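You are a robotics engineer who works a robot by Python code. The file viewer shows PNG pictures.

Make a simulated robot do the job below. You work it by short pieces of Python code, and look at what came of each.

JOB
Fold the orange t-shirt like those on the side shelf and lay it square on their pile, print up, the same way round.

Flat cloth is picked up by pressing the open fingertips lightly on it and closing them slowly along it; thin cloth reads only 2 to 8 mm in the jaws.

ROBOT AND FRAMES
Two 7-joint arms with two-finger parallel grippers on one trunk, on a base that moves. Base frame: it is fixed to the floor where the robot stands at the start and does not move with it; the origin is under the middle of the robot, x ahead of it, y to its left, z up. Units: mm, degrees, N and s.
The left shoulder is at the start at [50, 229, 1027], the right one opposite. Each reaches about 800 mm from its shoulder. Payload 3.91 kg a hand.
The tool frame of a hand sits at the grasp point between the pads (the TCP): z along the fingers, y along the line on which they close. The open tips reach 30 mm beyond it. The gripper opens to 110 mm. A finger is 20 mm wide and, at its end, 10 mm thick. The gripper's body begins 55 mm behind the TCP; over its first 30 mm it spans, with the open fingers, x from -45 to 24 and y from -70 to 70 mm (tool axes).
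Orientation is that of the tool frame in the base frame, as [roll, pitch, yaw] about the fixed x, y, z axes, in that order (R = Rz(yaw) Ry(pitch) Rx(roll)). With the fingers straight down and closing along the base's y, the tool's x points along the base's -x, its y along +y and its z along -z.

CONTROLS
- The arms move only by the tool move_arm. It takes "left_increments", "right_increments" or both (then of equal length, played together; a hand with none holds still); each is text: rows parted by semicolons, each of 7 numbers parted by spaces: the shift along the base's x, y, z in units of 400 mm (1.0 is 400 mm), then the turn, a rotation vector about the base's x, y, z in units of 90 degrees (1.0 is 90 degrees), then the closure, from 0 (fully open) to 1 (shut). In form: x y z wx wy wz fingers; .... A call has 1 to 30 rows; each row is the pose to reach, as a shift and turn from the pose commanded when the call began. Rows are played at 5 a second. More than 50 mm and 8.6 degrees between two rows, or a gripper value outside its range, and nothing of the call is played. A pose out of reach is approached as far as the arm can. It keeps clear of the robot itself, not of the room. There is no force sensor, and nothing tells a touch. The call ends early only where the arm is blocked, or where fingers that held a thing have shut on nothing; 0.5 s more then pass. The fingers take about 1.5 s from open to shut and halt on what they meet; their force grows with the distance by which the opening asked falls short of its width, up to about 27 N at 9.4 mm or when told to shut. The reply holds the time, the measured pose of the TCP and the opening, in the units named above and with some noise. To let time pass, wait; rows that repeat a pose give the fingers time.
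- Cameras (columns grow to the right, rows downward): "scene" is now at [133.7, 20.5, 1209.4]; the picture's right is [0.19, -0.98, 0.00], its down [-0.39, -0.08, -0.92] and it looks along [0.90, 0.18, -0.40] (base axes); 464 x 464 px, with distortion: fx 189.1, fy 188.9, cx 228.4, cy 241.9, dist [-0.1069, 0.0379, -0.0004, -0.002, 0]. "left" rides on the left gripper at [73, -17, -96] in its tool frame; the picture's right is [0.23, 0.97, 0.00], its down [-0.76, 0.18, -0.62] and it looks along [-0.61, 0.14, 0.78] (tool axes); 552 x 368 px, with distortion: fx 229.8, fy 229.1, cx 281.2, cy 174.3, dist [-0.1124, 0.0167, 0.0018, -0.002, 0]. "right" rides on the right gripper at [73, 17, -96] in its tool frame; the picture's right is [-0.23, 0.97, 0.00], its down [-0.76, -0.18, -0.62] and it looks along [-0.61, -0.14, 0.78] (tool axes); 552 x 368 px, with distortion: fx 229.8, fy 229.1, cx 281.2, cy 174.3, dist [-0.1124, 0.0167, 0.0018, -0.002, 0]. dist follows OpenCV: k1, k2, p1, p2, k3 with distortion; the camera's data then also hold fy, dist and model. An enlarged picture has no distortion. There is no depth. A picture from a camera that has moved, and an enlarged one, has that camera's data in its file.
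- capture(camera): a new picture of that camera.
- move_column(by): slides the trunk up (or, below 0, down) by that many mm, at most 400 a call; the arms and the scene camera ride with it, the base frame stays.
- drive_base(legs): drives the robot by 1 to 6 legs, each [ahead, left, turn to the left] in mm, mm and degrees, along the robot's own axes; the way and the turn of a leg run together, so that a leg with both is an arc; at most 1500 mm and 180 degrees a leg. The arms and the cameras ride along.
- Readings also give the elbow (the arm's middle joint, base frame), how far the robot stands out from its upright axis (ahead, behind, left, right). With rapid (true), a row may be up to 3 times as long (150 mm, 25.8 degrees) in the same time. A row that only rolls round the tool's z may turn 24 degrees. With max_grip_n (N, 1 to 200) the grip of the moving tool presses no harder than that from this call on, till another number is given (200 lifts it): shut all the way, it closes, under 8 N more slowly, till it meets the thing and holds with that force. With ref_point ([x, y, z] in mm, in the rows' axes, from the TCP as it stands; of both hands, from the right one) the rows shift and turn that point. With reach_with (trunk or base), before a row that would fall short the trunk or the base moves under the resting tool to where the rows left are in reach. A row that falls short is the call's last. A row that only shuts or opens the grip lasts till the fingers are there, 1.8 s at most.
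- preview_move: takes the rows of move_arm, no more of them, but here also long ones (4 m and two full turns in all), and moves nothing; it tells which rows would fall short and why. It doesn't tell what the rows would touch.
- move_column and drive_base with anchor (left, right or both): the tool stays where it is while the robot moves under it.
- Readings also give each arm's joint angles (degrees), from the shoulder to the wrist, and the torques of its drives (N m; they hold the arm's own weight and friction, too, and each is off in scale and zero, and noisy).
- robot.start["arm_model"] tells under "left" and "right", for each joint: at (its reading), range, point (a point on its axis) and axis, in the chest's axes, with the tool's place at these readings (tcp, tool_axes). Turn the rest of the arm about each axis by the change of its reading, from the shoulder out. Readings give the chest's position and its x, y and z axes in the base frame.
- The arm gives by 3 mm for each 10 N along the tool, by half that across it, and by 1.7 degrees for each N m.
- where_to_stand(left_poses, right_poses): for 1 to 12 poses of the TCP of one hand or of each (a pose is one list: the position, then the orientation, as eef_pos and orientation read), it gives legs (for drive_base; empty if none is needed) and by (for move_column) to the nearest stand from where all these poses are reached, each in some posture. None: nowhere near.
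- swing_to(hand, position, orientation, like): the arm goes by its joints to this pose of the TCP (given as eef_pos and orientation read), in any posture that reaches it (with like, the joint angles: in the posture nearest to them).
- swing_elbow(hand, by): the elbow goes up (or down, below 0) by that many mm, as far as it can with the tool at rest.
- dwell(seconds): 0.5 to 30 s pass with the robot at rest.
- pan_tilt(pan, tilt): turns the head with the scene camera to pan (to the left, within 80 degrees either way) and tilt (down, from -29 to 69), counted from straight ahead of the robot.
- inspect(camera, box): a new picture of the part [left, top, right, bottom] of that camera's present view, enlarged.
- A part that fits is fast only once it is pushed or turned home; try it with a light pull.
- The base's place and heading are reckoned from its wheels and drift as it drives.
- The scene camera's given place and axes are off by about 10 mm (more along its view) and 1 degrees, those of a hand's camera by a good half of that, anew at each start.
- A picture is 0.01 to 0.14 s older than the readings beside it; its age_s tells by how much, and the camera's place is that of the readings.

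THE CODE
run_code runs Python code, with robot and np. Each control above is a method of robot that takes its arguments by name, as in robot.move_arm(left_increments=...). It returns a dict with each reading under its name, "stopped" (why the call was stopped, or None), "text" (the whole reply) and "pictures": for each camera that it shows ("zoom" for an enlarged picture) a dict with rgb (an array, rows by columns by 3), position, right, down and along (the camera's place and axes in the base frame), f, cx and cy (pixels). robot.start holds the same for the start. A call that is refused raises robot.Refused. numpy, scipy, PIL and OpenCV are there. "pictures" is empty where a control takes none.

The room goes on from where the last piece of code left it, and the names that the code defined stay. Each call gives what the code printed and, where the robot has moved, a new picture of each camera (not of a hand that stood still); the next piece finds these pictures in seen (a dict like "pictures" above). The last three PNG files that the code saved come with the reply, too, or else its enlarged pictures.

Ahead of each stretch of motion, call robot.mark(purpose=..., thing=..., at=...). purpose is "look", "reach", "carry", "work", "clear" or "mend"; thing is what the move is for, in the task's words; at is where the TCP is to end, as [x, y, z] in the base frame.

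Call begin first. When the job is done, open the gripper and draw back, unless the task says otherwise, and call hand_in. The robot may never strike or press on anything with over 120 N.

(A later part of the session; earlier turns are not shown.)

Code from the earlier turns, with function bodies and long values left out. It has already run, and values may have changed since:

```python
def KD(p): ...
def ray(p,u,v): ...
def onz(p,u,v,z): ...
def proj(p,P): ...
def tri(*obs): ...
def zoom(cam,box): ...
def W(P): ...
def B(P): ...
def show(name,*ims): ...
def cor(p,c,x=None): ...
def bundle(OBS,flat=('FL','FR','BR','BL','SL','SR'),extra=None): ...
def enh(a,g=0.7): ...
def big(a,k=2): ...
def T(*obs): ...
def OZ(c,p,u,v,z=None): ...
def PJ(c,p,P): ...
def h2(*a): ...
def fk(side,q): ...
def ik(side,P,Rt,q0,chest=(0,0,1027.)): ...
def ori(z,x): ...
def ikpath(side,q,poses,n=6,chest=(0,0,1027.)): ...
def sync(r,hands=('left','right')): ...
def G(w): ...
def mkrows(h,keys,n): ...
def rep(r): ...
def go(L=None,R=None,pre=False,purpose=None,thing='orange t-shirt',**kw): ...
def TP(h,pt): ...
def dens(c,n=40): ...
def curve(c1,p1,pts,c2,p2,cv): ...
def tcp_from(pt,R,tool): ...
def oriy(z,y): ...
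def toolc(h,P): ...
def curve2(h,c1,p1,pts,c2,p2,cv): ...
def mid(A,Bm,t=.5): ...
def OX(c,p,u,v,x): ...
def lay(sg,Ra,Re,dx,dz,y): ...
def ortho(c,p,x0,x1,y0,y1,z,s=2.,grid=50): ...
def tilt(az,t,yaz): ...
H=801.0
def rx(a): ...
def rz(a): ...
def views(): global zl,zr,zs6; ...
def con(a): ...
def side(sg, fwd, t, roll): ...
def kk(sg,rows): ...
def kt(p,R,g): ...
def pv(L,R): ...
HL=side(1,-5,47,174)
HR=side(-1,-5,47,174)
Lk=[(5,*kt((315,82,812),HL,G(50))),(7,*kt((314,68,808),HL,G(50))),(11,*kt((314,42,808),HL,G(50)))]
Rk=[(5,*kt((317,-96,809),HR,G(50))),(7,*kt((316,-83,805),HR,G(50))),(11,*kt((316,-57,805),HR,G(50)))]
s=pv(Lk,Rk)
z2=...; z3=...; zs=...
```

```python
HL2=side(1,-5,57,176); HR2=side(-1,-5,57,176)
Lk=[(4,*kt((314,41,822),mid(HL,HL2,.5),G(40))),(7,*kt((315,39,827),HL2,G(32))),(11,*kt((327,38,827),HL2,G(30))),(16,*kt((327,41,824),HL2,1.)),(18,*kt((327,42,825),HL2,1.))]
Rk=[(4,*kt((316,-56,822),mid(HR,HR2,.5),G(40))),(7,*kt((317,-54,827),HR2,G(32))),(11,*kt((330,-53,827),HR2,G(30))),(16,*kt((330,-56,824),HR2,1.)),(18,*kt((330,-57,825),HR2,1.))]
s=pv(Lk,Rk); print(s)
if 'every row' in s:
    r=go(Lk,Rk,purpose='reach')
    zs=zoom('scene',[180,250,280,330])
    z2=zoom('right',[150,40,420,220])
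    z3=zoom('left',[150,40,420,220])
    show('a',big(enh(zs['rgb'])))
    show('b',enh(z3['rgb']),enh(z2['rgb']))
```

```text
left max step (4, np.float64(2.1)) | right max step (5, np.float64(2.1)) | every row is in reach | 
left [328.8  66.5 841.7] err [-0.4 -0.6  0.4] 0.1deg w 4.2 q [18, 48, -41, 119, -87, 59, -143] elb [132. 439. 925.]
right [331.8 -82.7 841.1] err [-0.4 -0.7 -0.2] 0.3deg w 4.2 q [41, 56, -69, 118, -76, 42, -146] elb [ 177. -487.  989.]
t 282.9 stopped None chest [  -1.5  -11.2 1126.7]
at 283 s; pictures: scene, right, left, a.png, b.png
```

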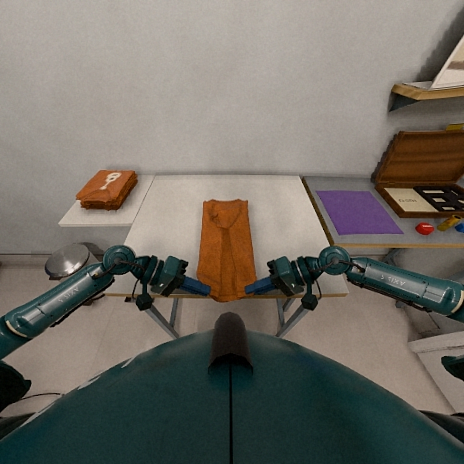

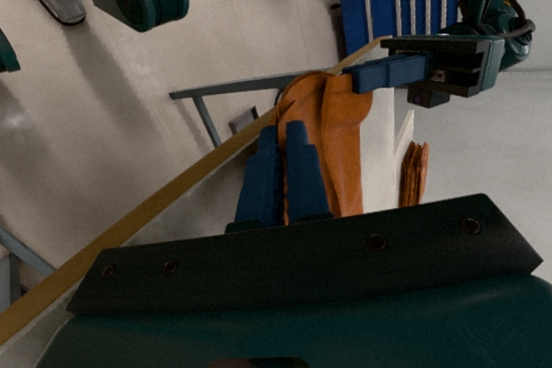

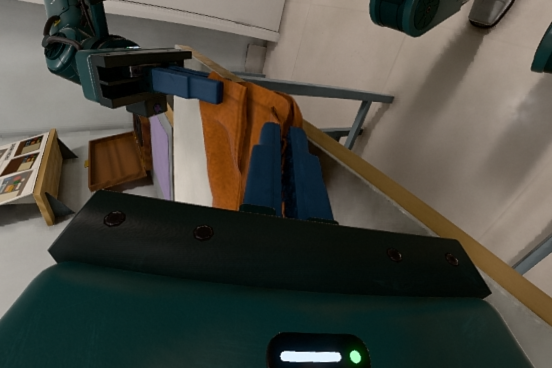

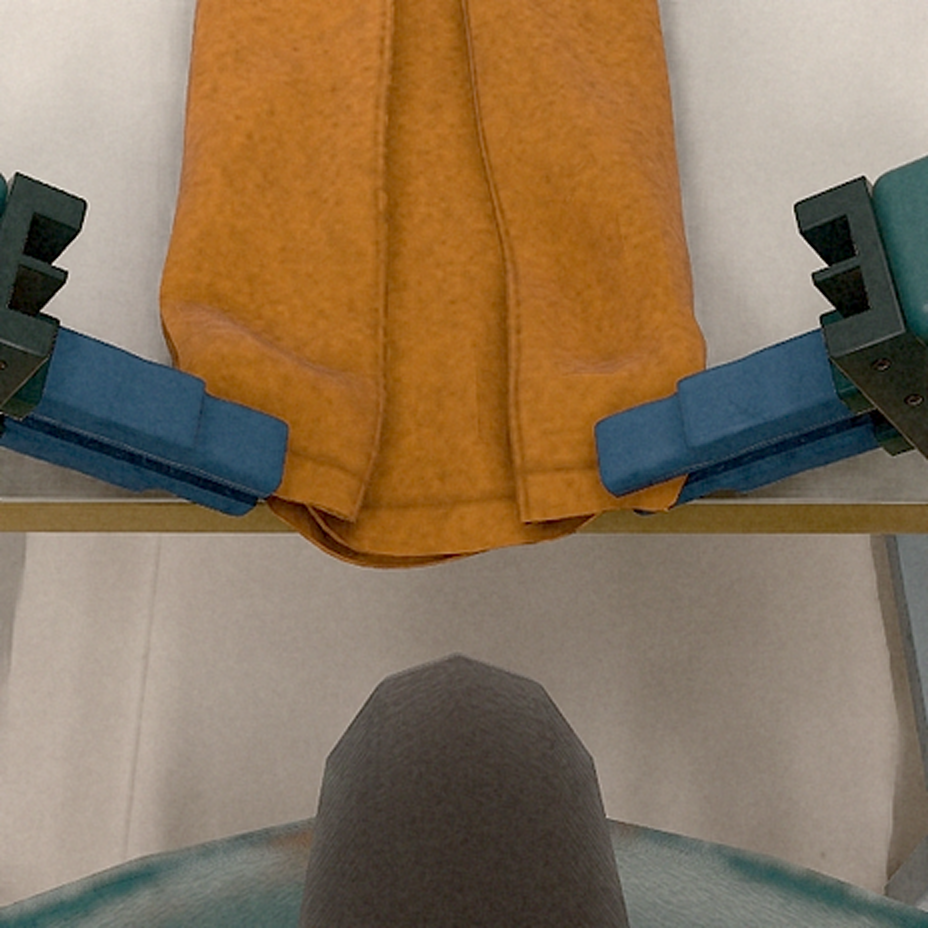

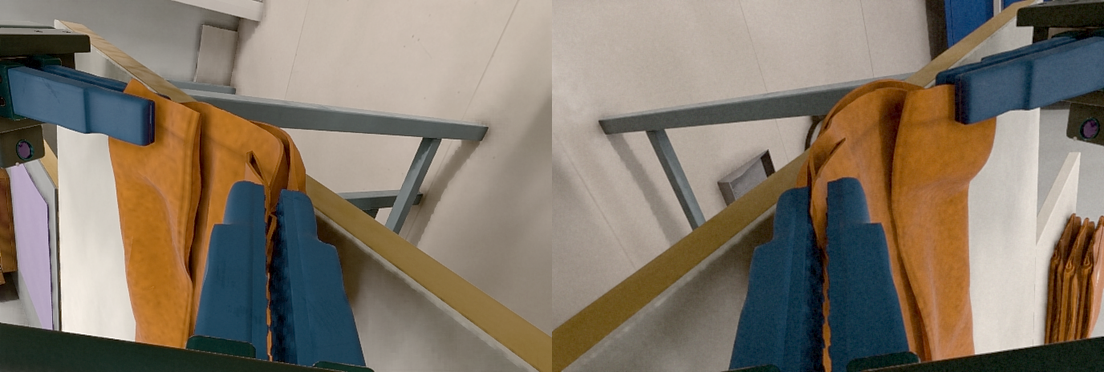

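```python
Lk=kk(1,[(6,(325,51,878),-5,63,152),(12,(327,54,948),-4,71,125),(18,(338,56,1012),-3,77,104)])
Rk=kk(-1,[(6,(327,-59,878),-5,63,152),(12,(328,-56,948),-4,71,125),(18,(339,-54,1012),-3,77,104)])
s=pv(Lk,Rk); print(s)
if 'every row' in s:
    r=go(Lk,Rk,purpose='work')
    zs=zoom('scene',[160,165,320,325])
    z2=zoom('right',[100,20,430,240])
    z3=zoom('left',[120,20,450,240])
    show('a',big(enh(zs['rgb'])))
    show('b',enh(z3['rgb']),enh(z2['rgb']))
```

```text
left max step (13, np.float64(5.0)) | right max step (13, np.float64(5.0)) | every row is in reach | 
left [ 339.5   84.4 1019.3] err [-0.  -0.8  0.6] 0.3deg w 4.0 q [27, 57, -29, 126, -55, 54, -70] elb [143. 473. 977.]
right [ 340.1  -83.8 1018.7] err [-0.5 -0.6 -0. ] 0.3deg w 4.2 q [53, 64, -62, 127, -42, 39, -80] elb [ 174. -513. 1045.]
t 286.9 stopped None chest [  -1.4  -11.2 1126.8]
at 287 s; pictures: scene, right, left, a.png, b.png
```

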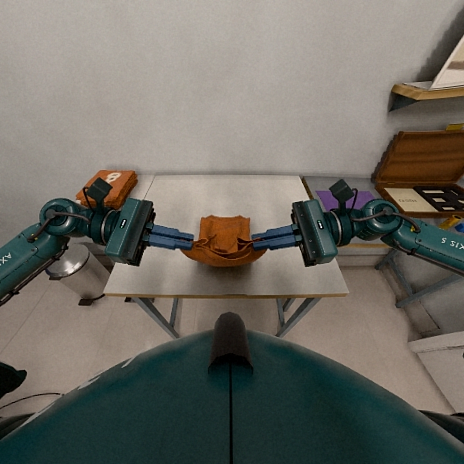

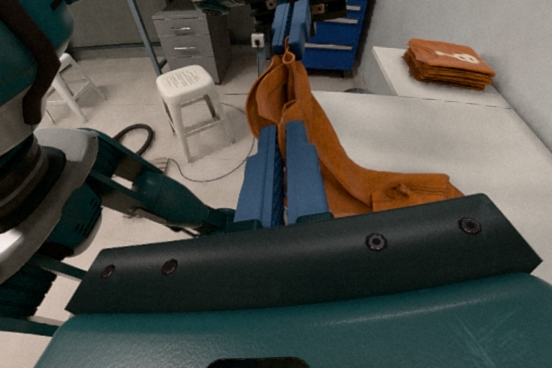

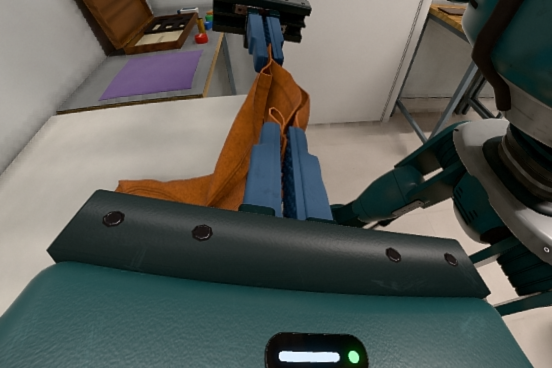

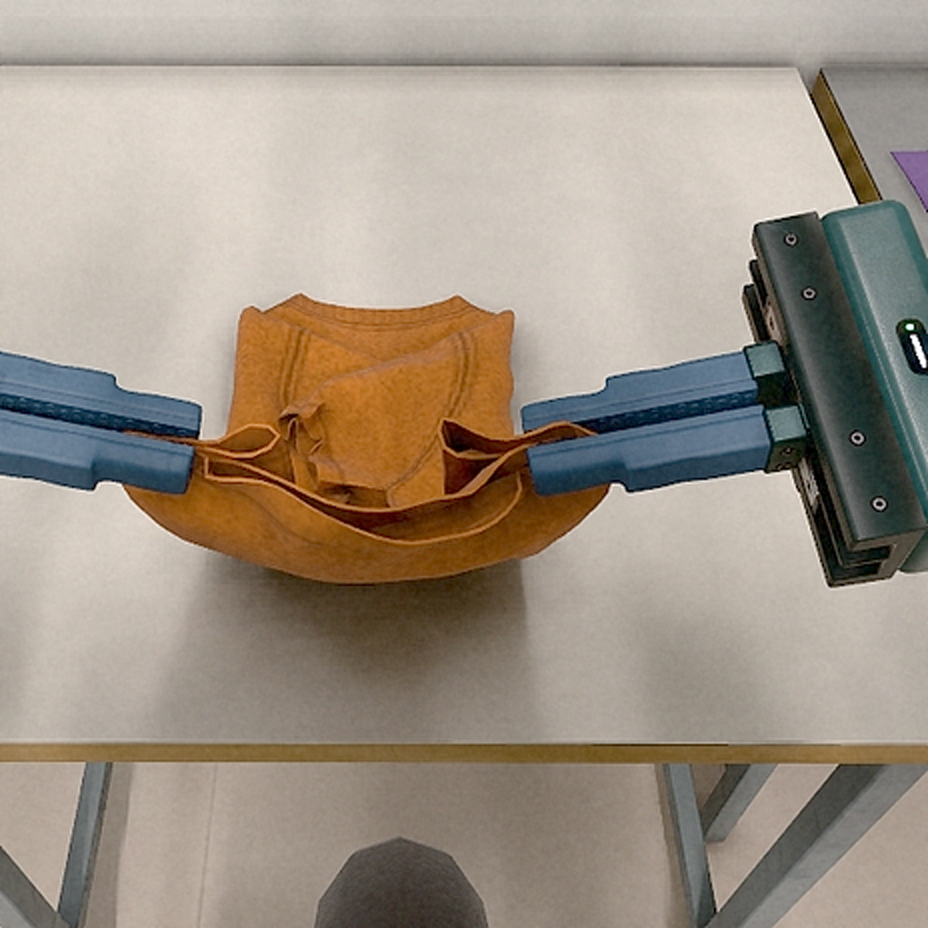

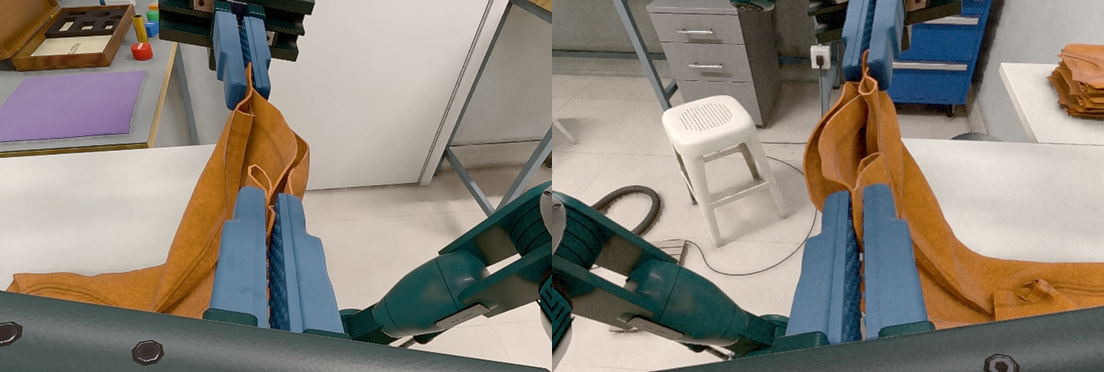

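```python
print('neck',OZ('scene',zs,*h2(301,294),805),OZ('scene',zs,*h2(458,295),805))
print('sh',OZ('scene',zs,*h2(243,308),820),OZ('scene',zs,*h2(511,311),820), OZ('scene',zs,*h2(231,400),812),OZ('scene',zs,*h2(514,390),812))
print('armpit',OZ('scene',zs,*h2(388,500),815))
for u,v in [(126,485),(610,487),(122,432),(600,430)]: print(OZ('scene',zs,*h2(u,v),1012))
```

```text
neck [639.5  53.1 805. ] [638.9 -51.6 805. ]
sh [609.7  87.4 820. ] [607.4 -83.3 820. ] [537.9  88.8 812. ] [546.5 -81.6 812. ]
armpit [461.2  -5.7 815. ]
[ 320.4   77.4 1012. ]
[ 320.   -77.7 1012. ]
[ 342.7   82.4 1012. ]
[ 344.   -77.5 1012. ]
at 287 s; pictures: none, as the robot has not moved
```

```python
Lk=kk(1,[(7,(428,58,990),-2,74,80),(13,(515,58,955),0,69,52),(18,(577,58,900),3,63,24),(23,(616,58,845),5,58,0)])
Rk=kk(-1,[(7,(428,-56,990),-2,74,80),(13,(515,-57,955),0,69,52),(18,(577,-57,900),3,63,24),(23,(616,-57,845),5,58,0)])
s=pv(Lk,Rk); print(s)
if 'every row' in s:
    r=go(Lk,Rk,purpose='work')
    zs=zoom('scene',[172,185,282,295])
    z2=zoom('right',[130,20,430,220])
    z3=zoom('left',[120,20,420,220])
    show('a',big(enh(zs['rgb'])),ortho('scene',zs,380,700,-160,160,H+22,s=2.5))
    show('b',enh(z3['rgb']),enh(z2['rgb']))
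```

```text
left max step (17, np.float64(6.3)) | right max step (17, np.float64(6.3)) | every row is in reach | 
left [613.6  82.3 861.8] err [-0.2 -1.   0.9] 0.4deg w 4.0 q [63, 24, -62, 48, -62, 66, 9] elb [ 312.  326. 1001.]
right [613.2 -82.4 860.9] err [-0.6 -0.1  0. ] 0.2deg w 4.2 q [74, 24, -90, 48, -36, 57, 2] elb [ 328. -346. 1042.]
t 292.2 stopped None chest [  -1.5  -11.2 1125.4]
at 292 s; pictures: scene, right, left, a.png, b.png
```

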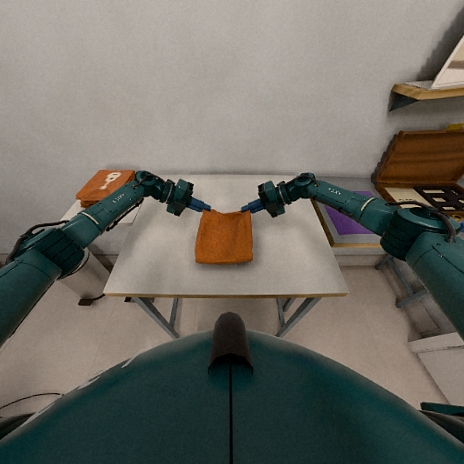

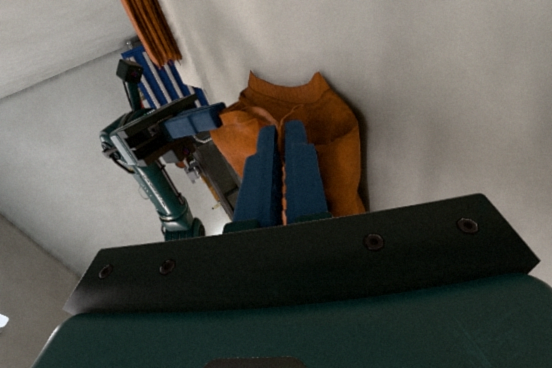

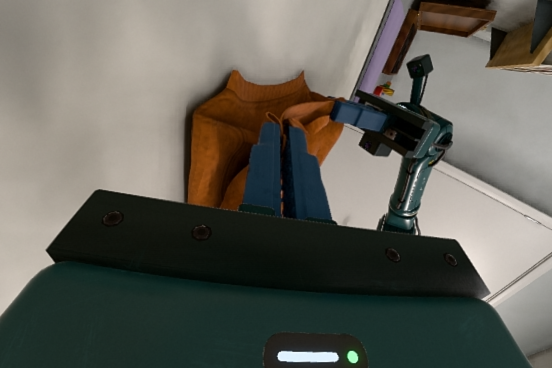

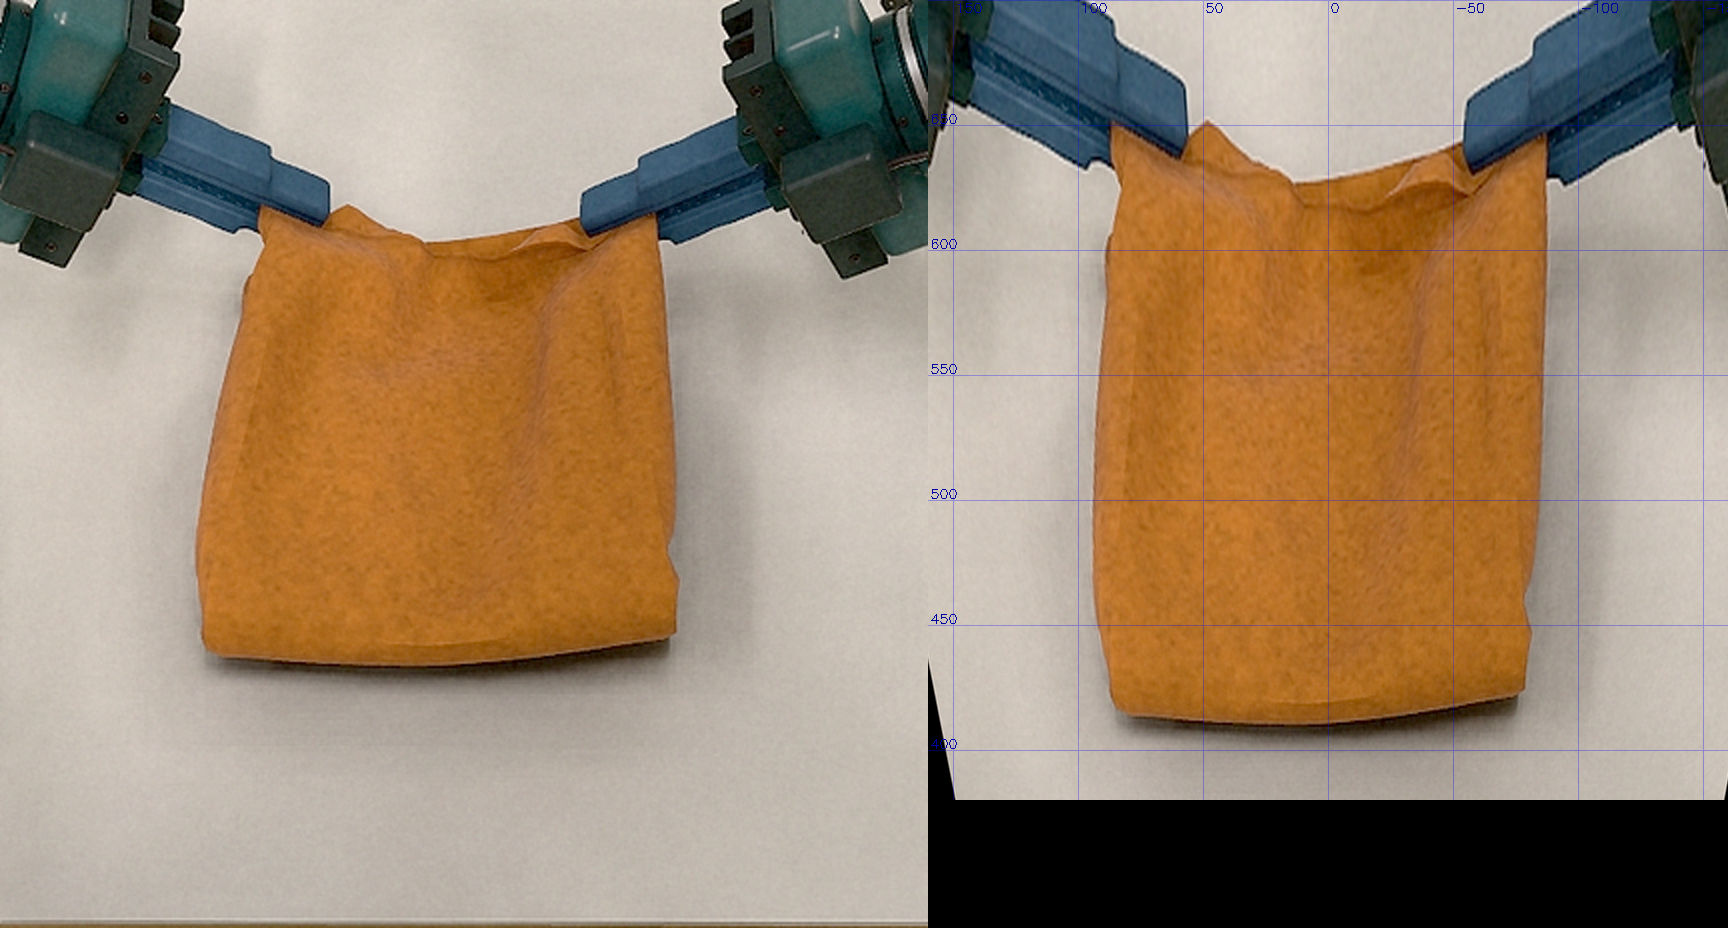

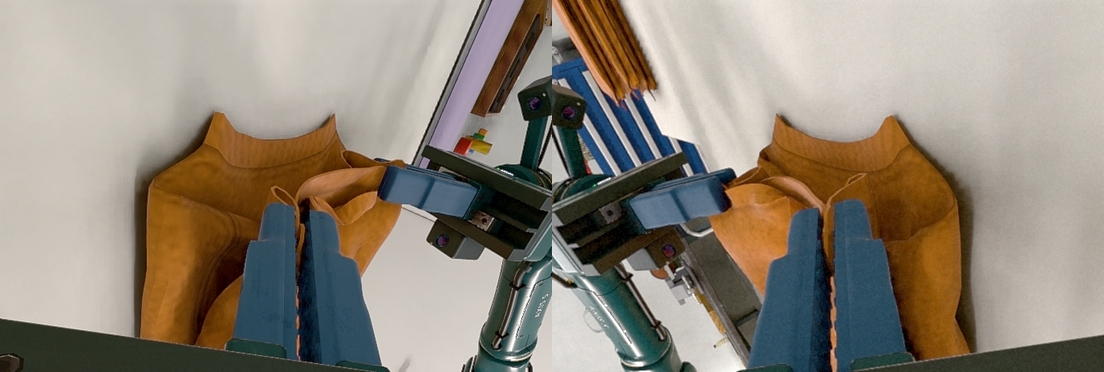

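```python
FL=side(1,5,58,0); FR=side(-1,5,58,0)
GL=side(1,0,57,0); GR=side(-1,0,57,0)
Lk=[(3,*kt((621,59,828),FL,None)),(6,*kt((621,57,832),FL,G(22))),(7,*kt((622,57,832),FL,G(22))),(12,*kt((645,66,832),FL,G(24))),(17,*kt((635,112,838),FL,G(34))),(22,*kt((594,112,830),GL,G(44)))]
Rk=[(3,*kt((617,-57,828),FR,None)),(6,*kt((617,-55,832),FR,G(22))),(7,*kt((618,-55,832),FR,G(22))),(12,*kt((643,-64,832),FR,G(24))),(17,*kt((633,-109,838),FR,G(34))),(22,*kt((592,-108,831),GR,G(44)))]
s=pv(Lk,Rk); print(s)
if 'every row' in s:
    r=go(Lk,Rk,purpose='clear')
    zs=zoom('scene',[172,185,282,295])
    z2=zoom('right',[150,20,420,200])
    z3=zoom('left',[140,20,410,200])
    show('a',big(enh(zs['rgb'])),ortho('scene',zs,380,700,-160,160,H+18,s=2.5))
    show('b',big(enh(z3['rgb']))); show('c',big(enh(z2['rgb'])))
```

```text
left max step (13, np.float64(1.4)) | right max step (13, np.float64(1.4)) | every row is in reach | 
left [594.2 136.8 846.5] err [ 0.2 -0.4  0.2] 0.2deg w 43.8 q [61, 28, -61, 46, -60, 74, 1] elb [ 301.  347. 1000.]
right [ 592.4 -133.7  847.4] err [ 0.4 -0.5  0.1] 0.3deg w 43.6 q [72, 29, -91, 48, -34, 64, -4] elb [ 317. -372. 1041.]
t 297.6 stopped None chest [  -1.3  -11.3 1126. ]
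at 298 s; pictures: scene, right, left, a.png, b.png, c.png
```

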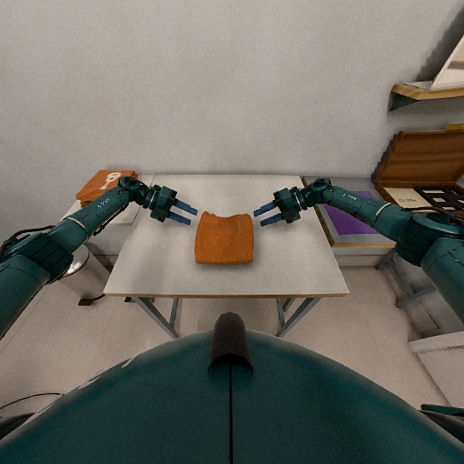

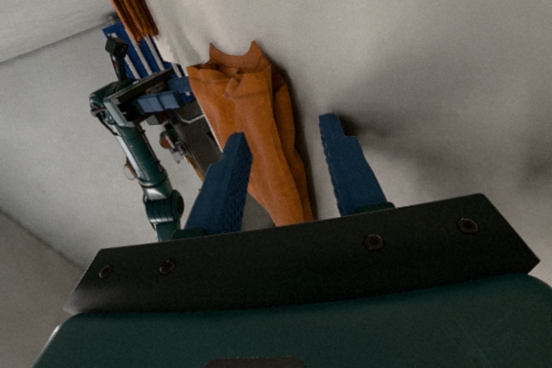

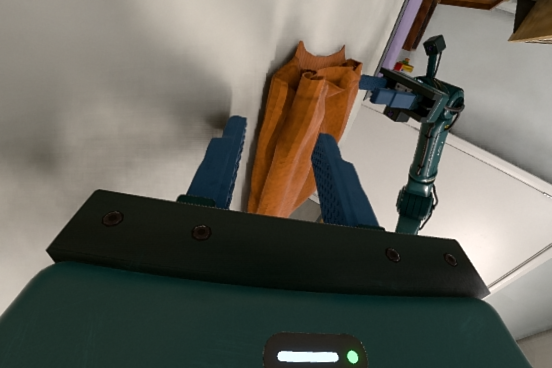

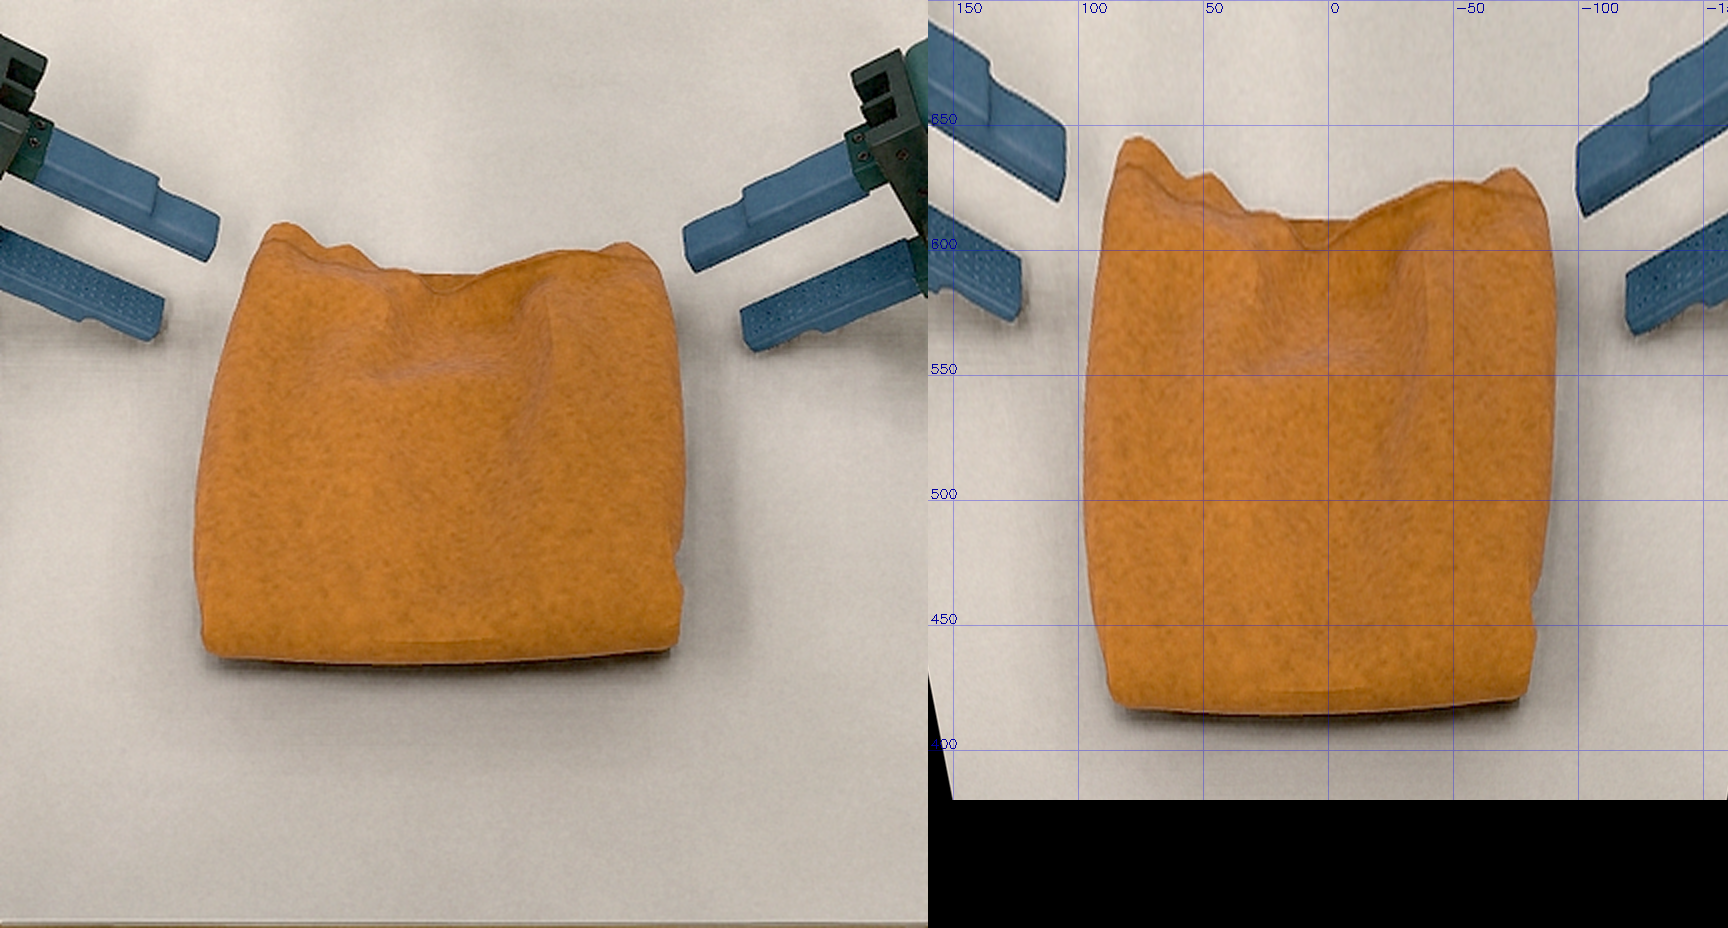

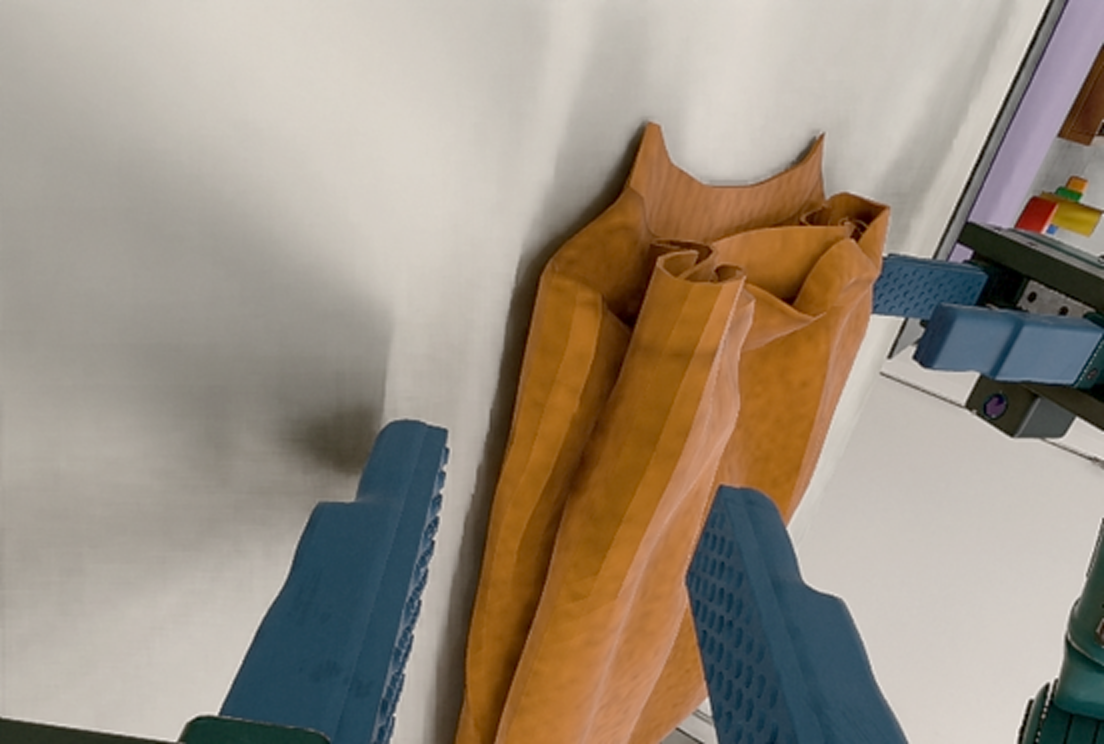

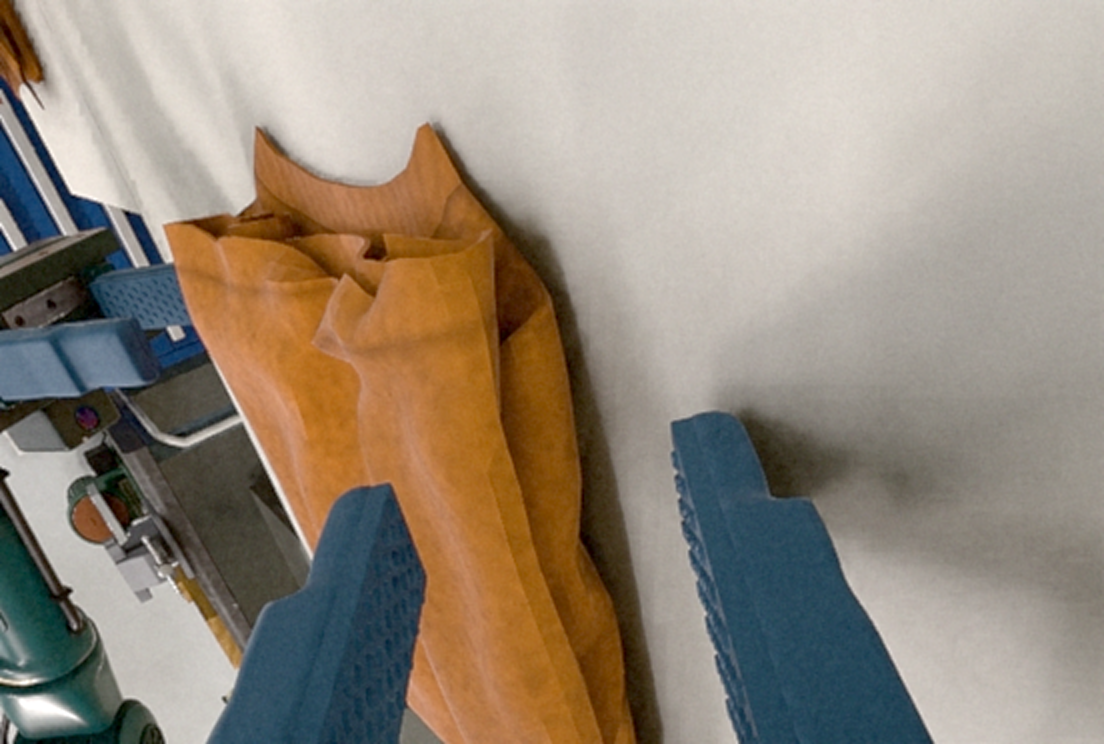

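```python
print('neckL',T(('left',z3,*h2(651,123)),('right',z2,*h2(258,127))))
print('neckR',T(('left',z3,*h2(823,133)),('right',z2,*h2(428,124))))
print('hemL top',T(('left',z3,*h2(743,277)),('right',z2,*h2(165,225)),('scene',zs,*h2(275,227))))
print('hemR',T(('left',z3,*h2(888,207)),('right',z2,*h2(440,257))))
print('hemR2',T(('scene',zs,*h2(628,243)),('right',z2,*h2(490,231))))
print('shL',[OZ('left',z3,*h2(u,v),z).round(0).tolist() for u,v,z in [(543,275,805),(600,295,820),(515,420,805),(490,560,805)]])
print('shR',[OZ('right',z2,*h2(u,v),z).round(0).tolist() for u,v,z in [(548,298,806),(500,340,820),(575,440,806),(580,540,806),(615,620,806)]])
curve2('left','scene',zs,[(258,245),(240,290),(222,350),(207,420)],'left',z3,[(715,285),(690,390),(655,480),(600,600),(560,700)])
curve2('right','scene',zs,[(658,265),(672,300),(680,360),(684,420)],'right',z2,[(470,260),(490,400),(510,500),(545,620),(580,720)])
```

```text
neckL (array([644.4,  61. , 804.9]), [2.4, 2.4])
neckR (array([643.1, -47.8, 803.9]), [2.4, 2.4])
hemL top (array([627.3,  76.3, 836.3]), [3.9, 2.9, 3.6])
hemR (array([628.1, -80.2, 822.9]), [2.1, 2.1])
hemR2 (array([629.3, -77.1, 816. ]), [4.4, 4.4])
shL [[622.0, 90.0, 805.0], [625.0, 95.0, 820.0], [593.0, 90.0, 805.0], [558.0, 88.0, 805.0]]
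shR [[613.0, -81.0, 806.0], [611.0, -86.0, 820.0], [583.0, -78.0, 806.0], [555.0, -70.0, 806.0], [535.0, -77.0, 806.0]]
(258, 245) [611.3  82.7 836. ] [0.3, 0.3] [16.9 20.6 51.2]
(240, 290) [584.6  87.6 835.5] [0.4, 0.4] [-9.8 17.5 47.2]
(222, 350) [551.7  91.9 833.9] [0.2, 0.2] [-42.7  13.7  44.5]
(207, 420) [526.   90.8 827.9] [6.9, 6.9] [-68.4   9.2  48.5]
(658, 265) [612.7 -86.3 823.6] [0.0, 0.0] [20.1 -5.8 52.7]
(672, 300) [586.5 -89.7 828.3] [0.1, 0.1] [-6.  -7.7 47.3]
(680, 360) [551.6 -90.1 828.7] [0.0, 0.0] [-41.   -7.7  46.7]
(684, 420) [522.6 -88.6 826.3] [1.2, 1.2] [-69.9  -6.4  49.2]
at 298 s; pictures: none, as the robot has not moved
```

```python
Lk=[(4,*kt((598,90,835),GL,G(62))),(6,*kt((599,80,833.3),GL,G(62))),(14,*kt((599,51,833.3),GL,G(62)))]
Rk=[(4,*kt((596,-85,837),GR,G(62))),(6,*kt((596,-72,835.2),GR,G(62))),(14,*kt((596,-42,835.2),GR,G(62)))]
s=pv(Lk,Rk); print(s)
if 'every row' in s:
    r=go(Lk,Rk,purpose='reach')
    zs=zoom('scene',[172,185,282,295])
    z2=zoom('right',[170,20,440,200])
    z3=zoom('left',[120,20,390,200])
    show('a',big(enh(zs['rgb'])),ortho('scene',zs,380,700,-160,160,H+18,s=2.5))
    show('b',big(enh(z3['rgb']))); show('c',big(enh(z2['rgb'])))
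```

```text
left max step (7, np.float64(0.0)) | right max step (7, np.float64(0.0)) | every row is in reach | 
left [598.1  75.6 850.5] err [-0.9 -0.6  0.9] 0.2deg w 62.0 q [62, 22, -63, 47, -62, 70, 5] elb [313. 319. 998.]
right [597.6 -72.9 854.7] err [ 1.6 -5.8  3.2] 0.9deg w 61.2 q [74, 23, -92, 48, -36, 59, 1] elb [ 331. -342. 1044.]
t 300.9 stopped None chest [  -2.2  -11.8 1125.9]
at 301 s; pictures: scene, right, left, a.png, b.png, c.png
```

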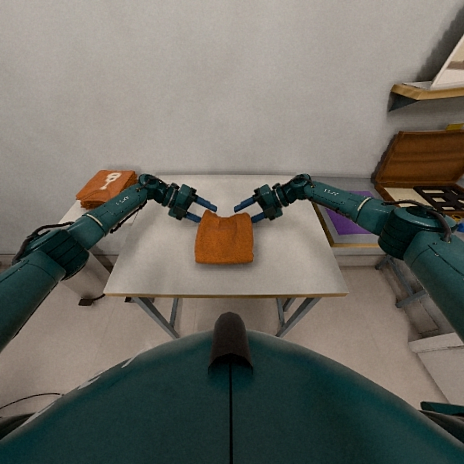

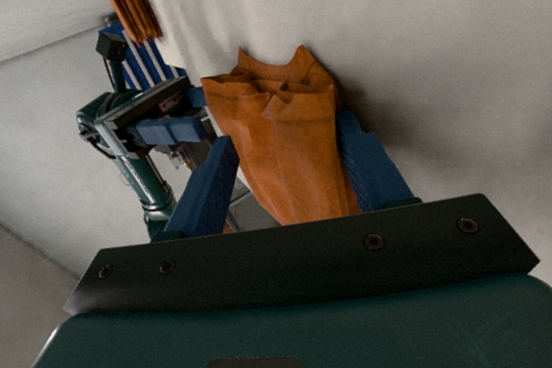

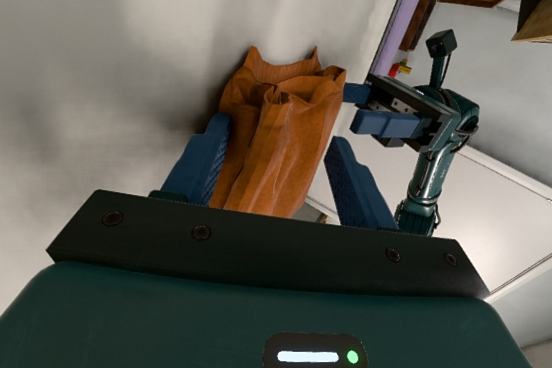

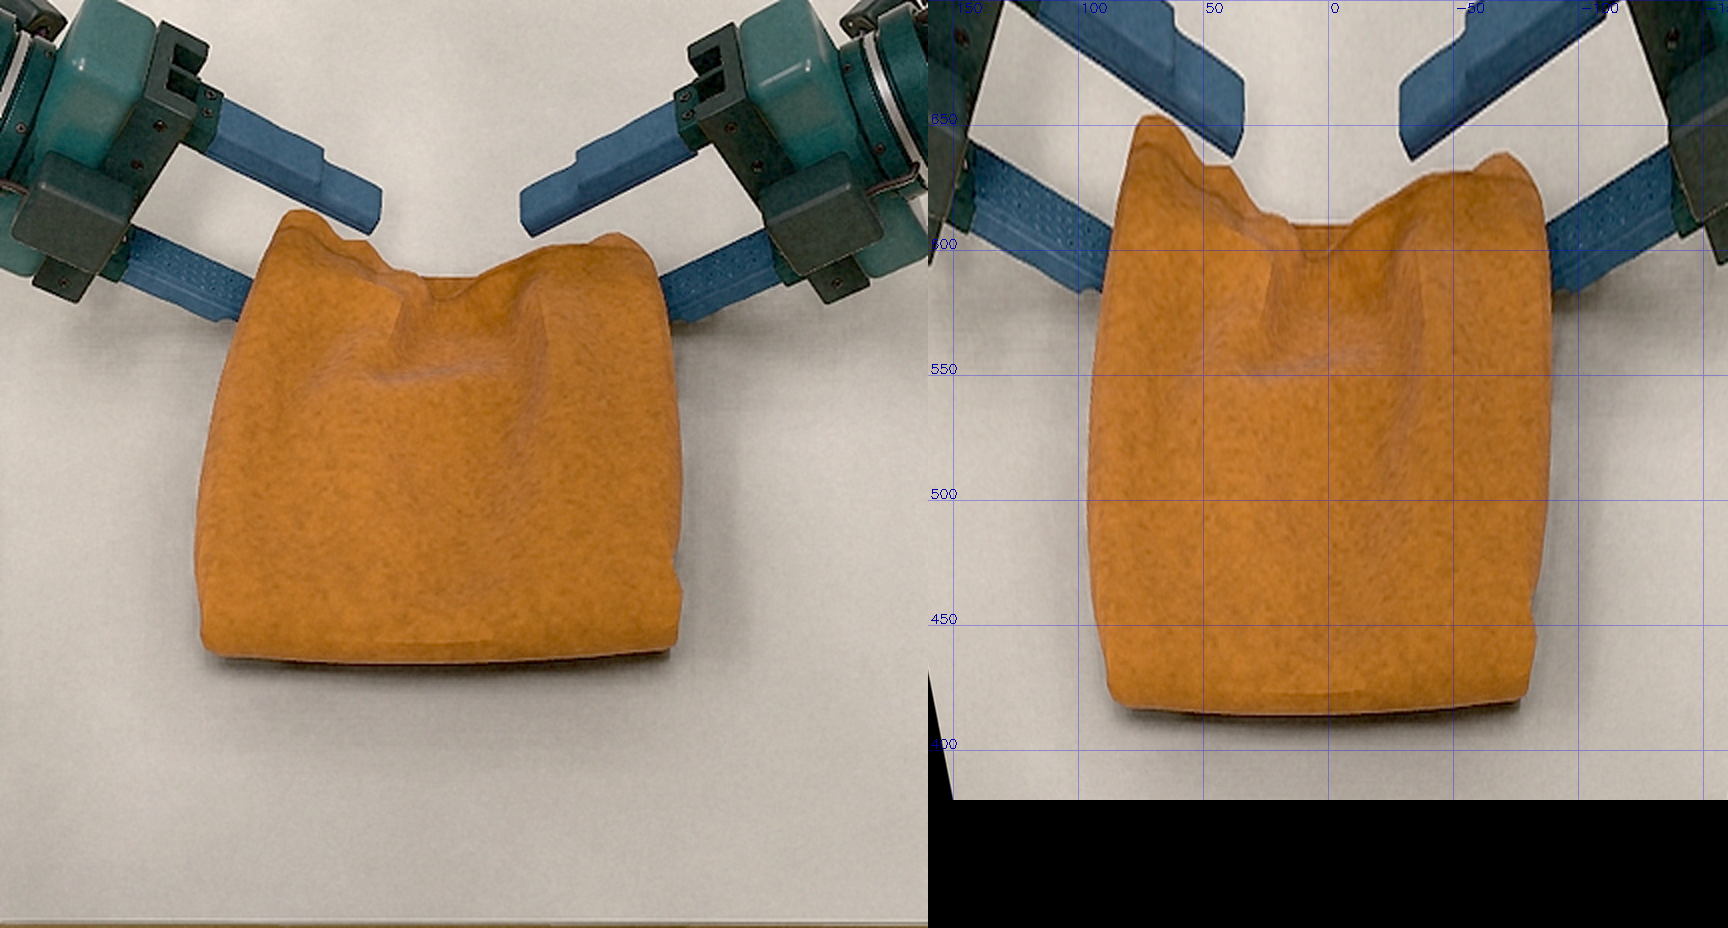

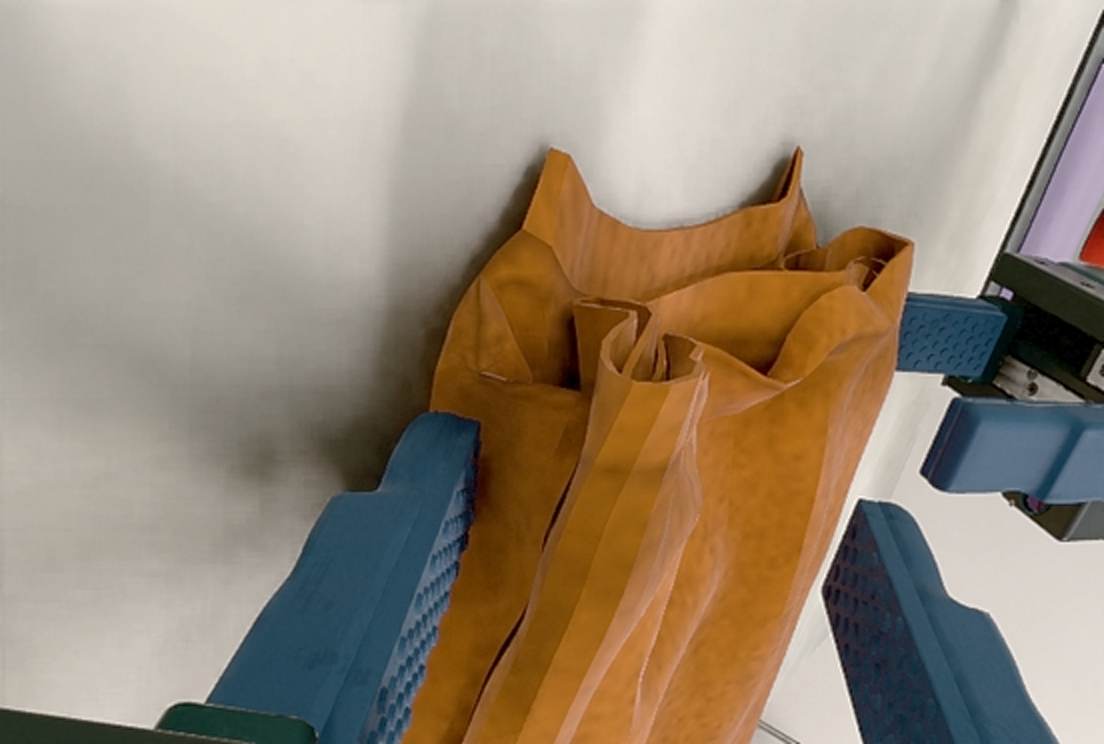

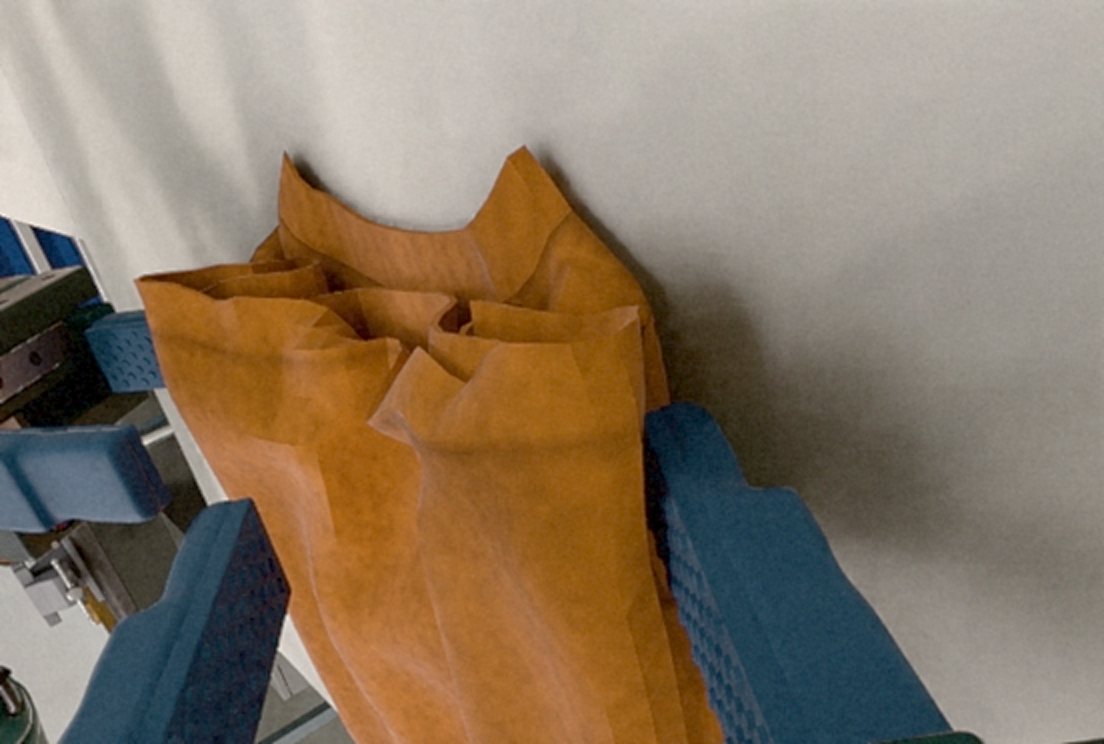

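```python
print('neckL',T(('left',z3,*h2(553,148)),('right',z2,*h2(286,152))))
print('neckR',T(('left',z3,*h2(799,147)),('right',z2,*h2(524,146))))
print('ribL',T(('left',z3,*h2(522,230)),('right',z2,*h2(280,224))))
print('hemLtop',T(('left',z3,*h2(700,352)),('right',z2,*h2(137,279))))
for u,v in [(480,280),(478,372),(580,392),(432,405),(530,380)]:
    print((u,v),[OZ('left',z3,*h2(u,v),z).round(0).tolist() for z in (805,812,820,828)])
print(TP('left',(10,31,30)),TP('left',(10,-31,30)),TP('right',(10,31,30)),TP('right',(10,-31,30)))
za=zoom('left',[200,70,300,137]); zb=zoom('right',[290,70,390,137])
show('a',con(za['rgb']),con(zb['rgb']))
```

```text
neckL (array([643.9,  51.6, 805.7]), [2.6, 2.6])
neckR (array([644. , -38.6, 805.5]), [2.4, 2.4])
ribL (array([631.3,  58.8, 808.8]), [5.0, 5.0])
hemLtop (array([629.2,  64. , 845.3]), [3.8, 3.8])
(480, 280) [[629.0, 65.0, 805.0], [632.0, 73.0, 812.0], [636.0, 83.0, 820.0], [640.0, 92.0, 828.0]]
(478, 372) [[614.0, 64.0, 805.0], [618.0, 72.0, 812.0], [624.0, 81.0, 820.0], [629.0, 91.0, 828.0]]
(580, 392) [[604.0, 33.0, 805.0], [609.0, 44.0, 812.0], [615.0, 56.0, 820.0], [621.0, 68.0, 828.0]]
(432, 405) [[611.0, 74.0, 805.0], [615.0, 81.0, 812.0], [621.0, 90.0, 820.0], [626.0, 98.0, 828.0]]
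(530, 380) [[610.0, 50.0, 805.0], [614.0, 59.0, 812.0], [620.0, 70.0, 820.0], [626.0, 80.0, 828.0]]
[608.2  33.6 860.3] [608.2  67.3 808.2] [607.8 -65.3 812.3] [607.8 -30.8 863.8]
at 301 s; pictures: a.png
```

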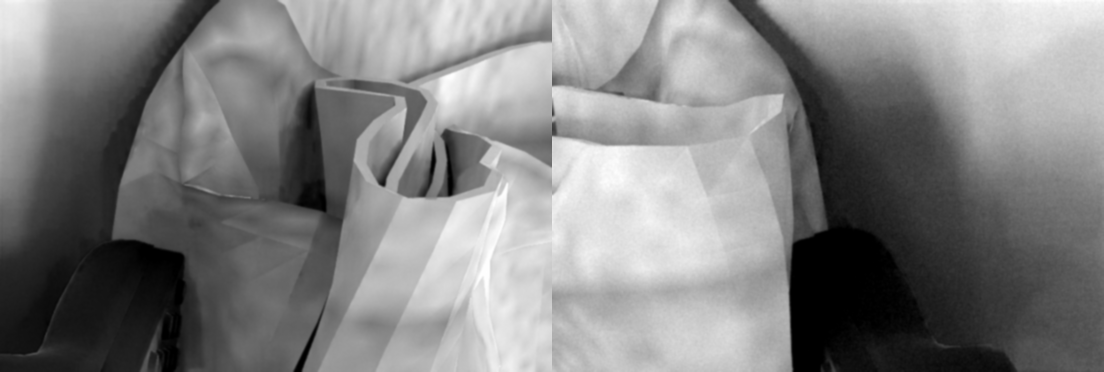

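```python
GL2=side(1,0,55,0); GR2=side(-1,0,55,0)
Lk=[(2,*kt((599,51,835),GL,G(60))),(10,*kt((599,62,821),GL2,1.)),(12,*kt((599,62,821),GL2,1.)),(18,*kt((592,64,858),side(1,0,58,12),1.))]
Rk=[(2,*kt((597,-45,840),GR,G(60))),(10,*kt((597,-57,823),GR2,1.)),(12,*kt((597,-57,823),GR2,1.)),(18,*kt((590,-59,859),side(-1,0,58,12),1.))]
s=pv(Lk,Rk); print(s)
if 'every row' in s:
    r=go(Lk,Rk,purpose='reach')
    zs=zoom('scene',[172,185,282,295])
    z2=zoom('right',[150,20,450,220])
    z3=zoom('left',[110,20,410,220])
    show('a',big(enh(zs['rgb'])))
    show('b',big(enh(z3['rgb']))); show('c',big(enh(z2['rgb'])))
```

```text
left max step (9, np.float64(2.9)) | right max step (8, np.float64(2.9)) | every row is in reach | 
left [592.4  88.7 874.4] err [ 0.4 -0.7  0.5] 0.3deg w 8.8 q [62, 26, -61, 52, -62, 71, -3] elb [ 307.  338. 1002.]
right [590.3 -85.  874.1] err [ 0.3 -0.5 -0.8] 0.1deg w 8.4 q [74, 27, -89, 54, -38, 60, -9] elb [ 323. -363. 1047.]
t 305.0 stopped None chest [  -1.3  -11.2 1126.1]
at 305 s; pictures: scene, right, left, a.png, b.png, c.png
```

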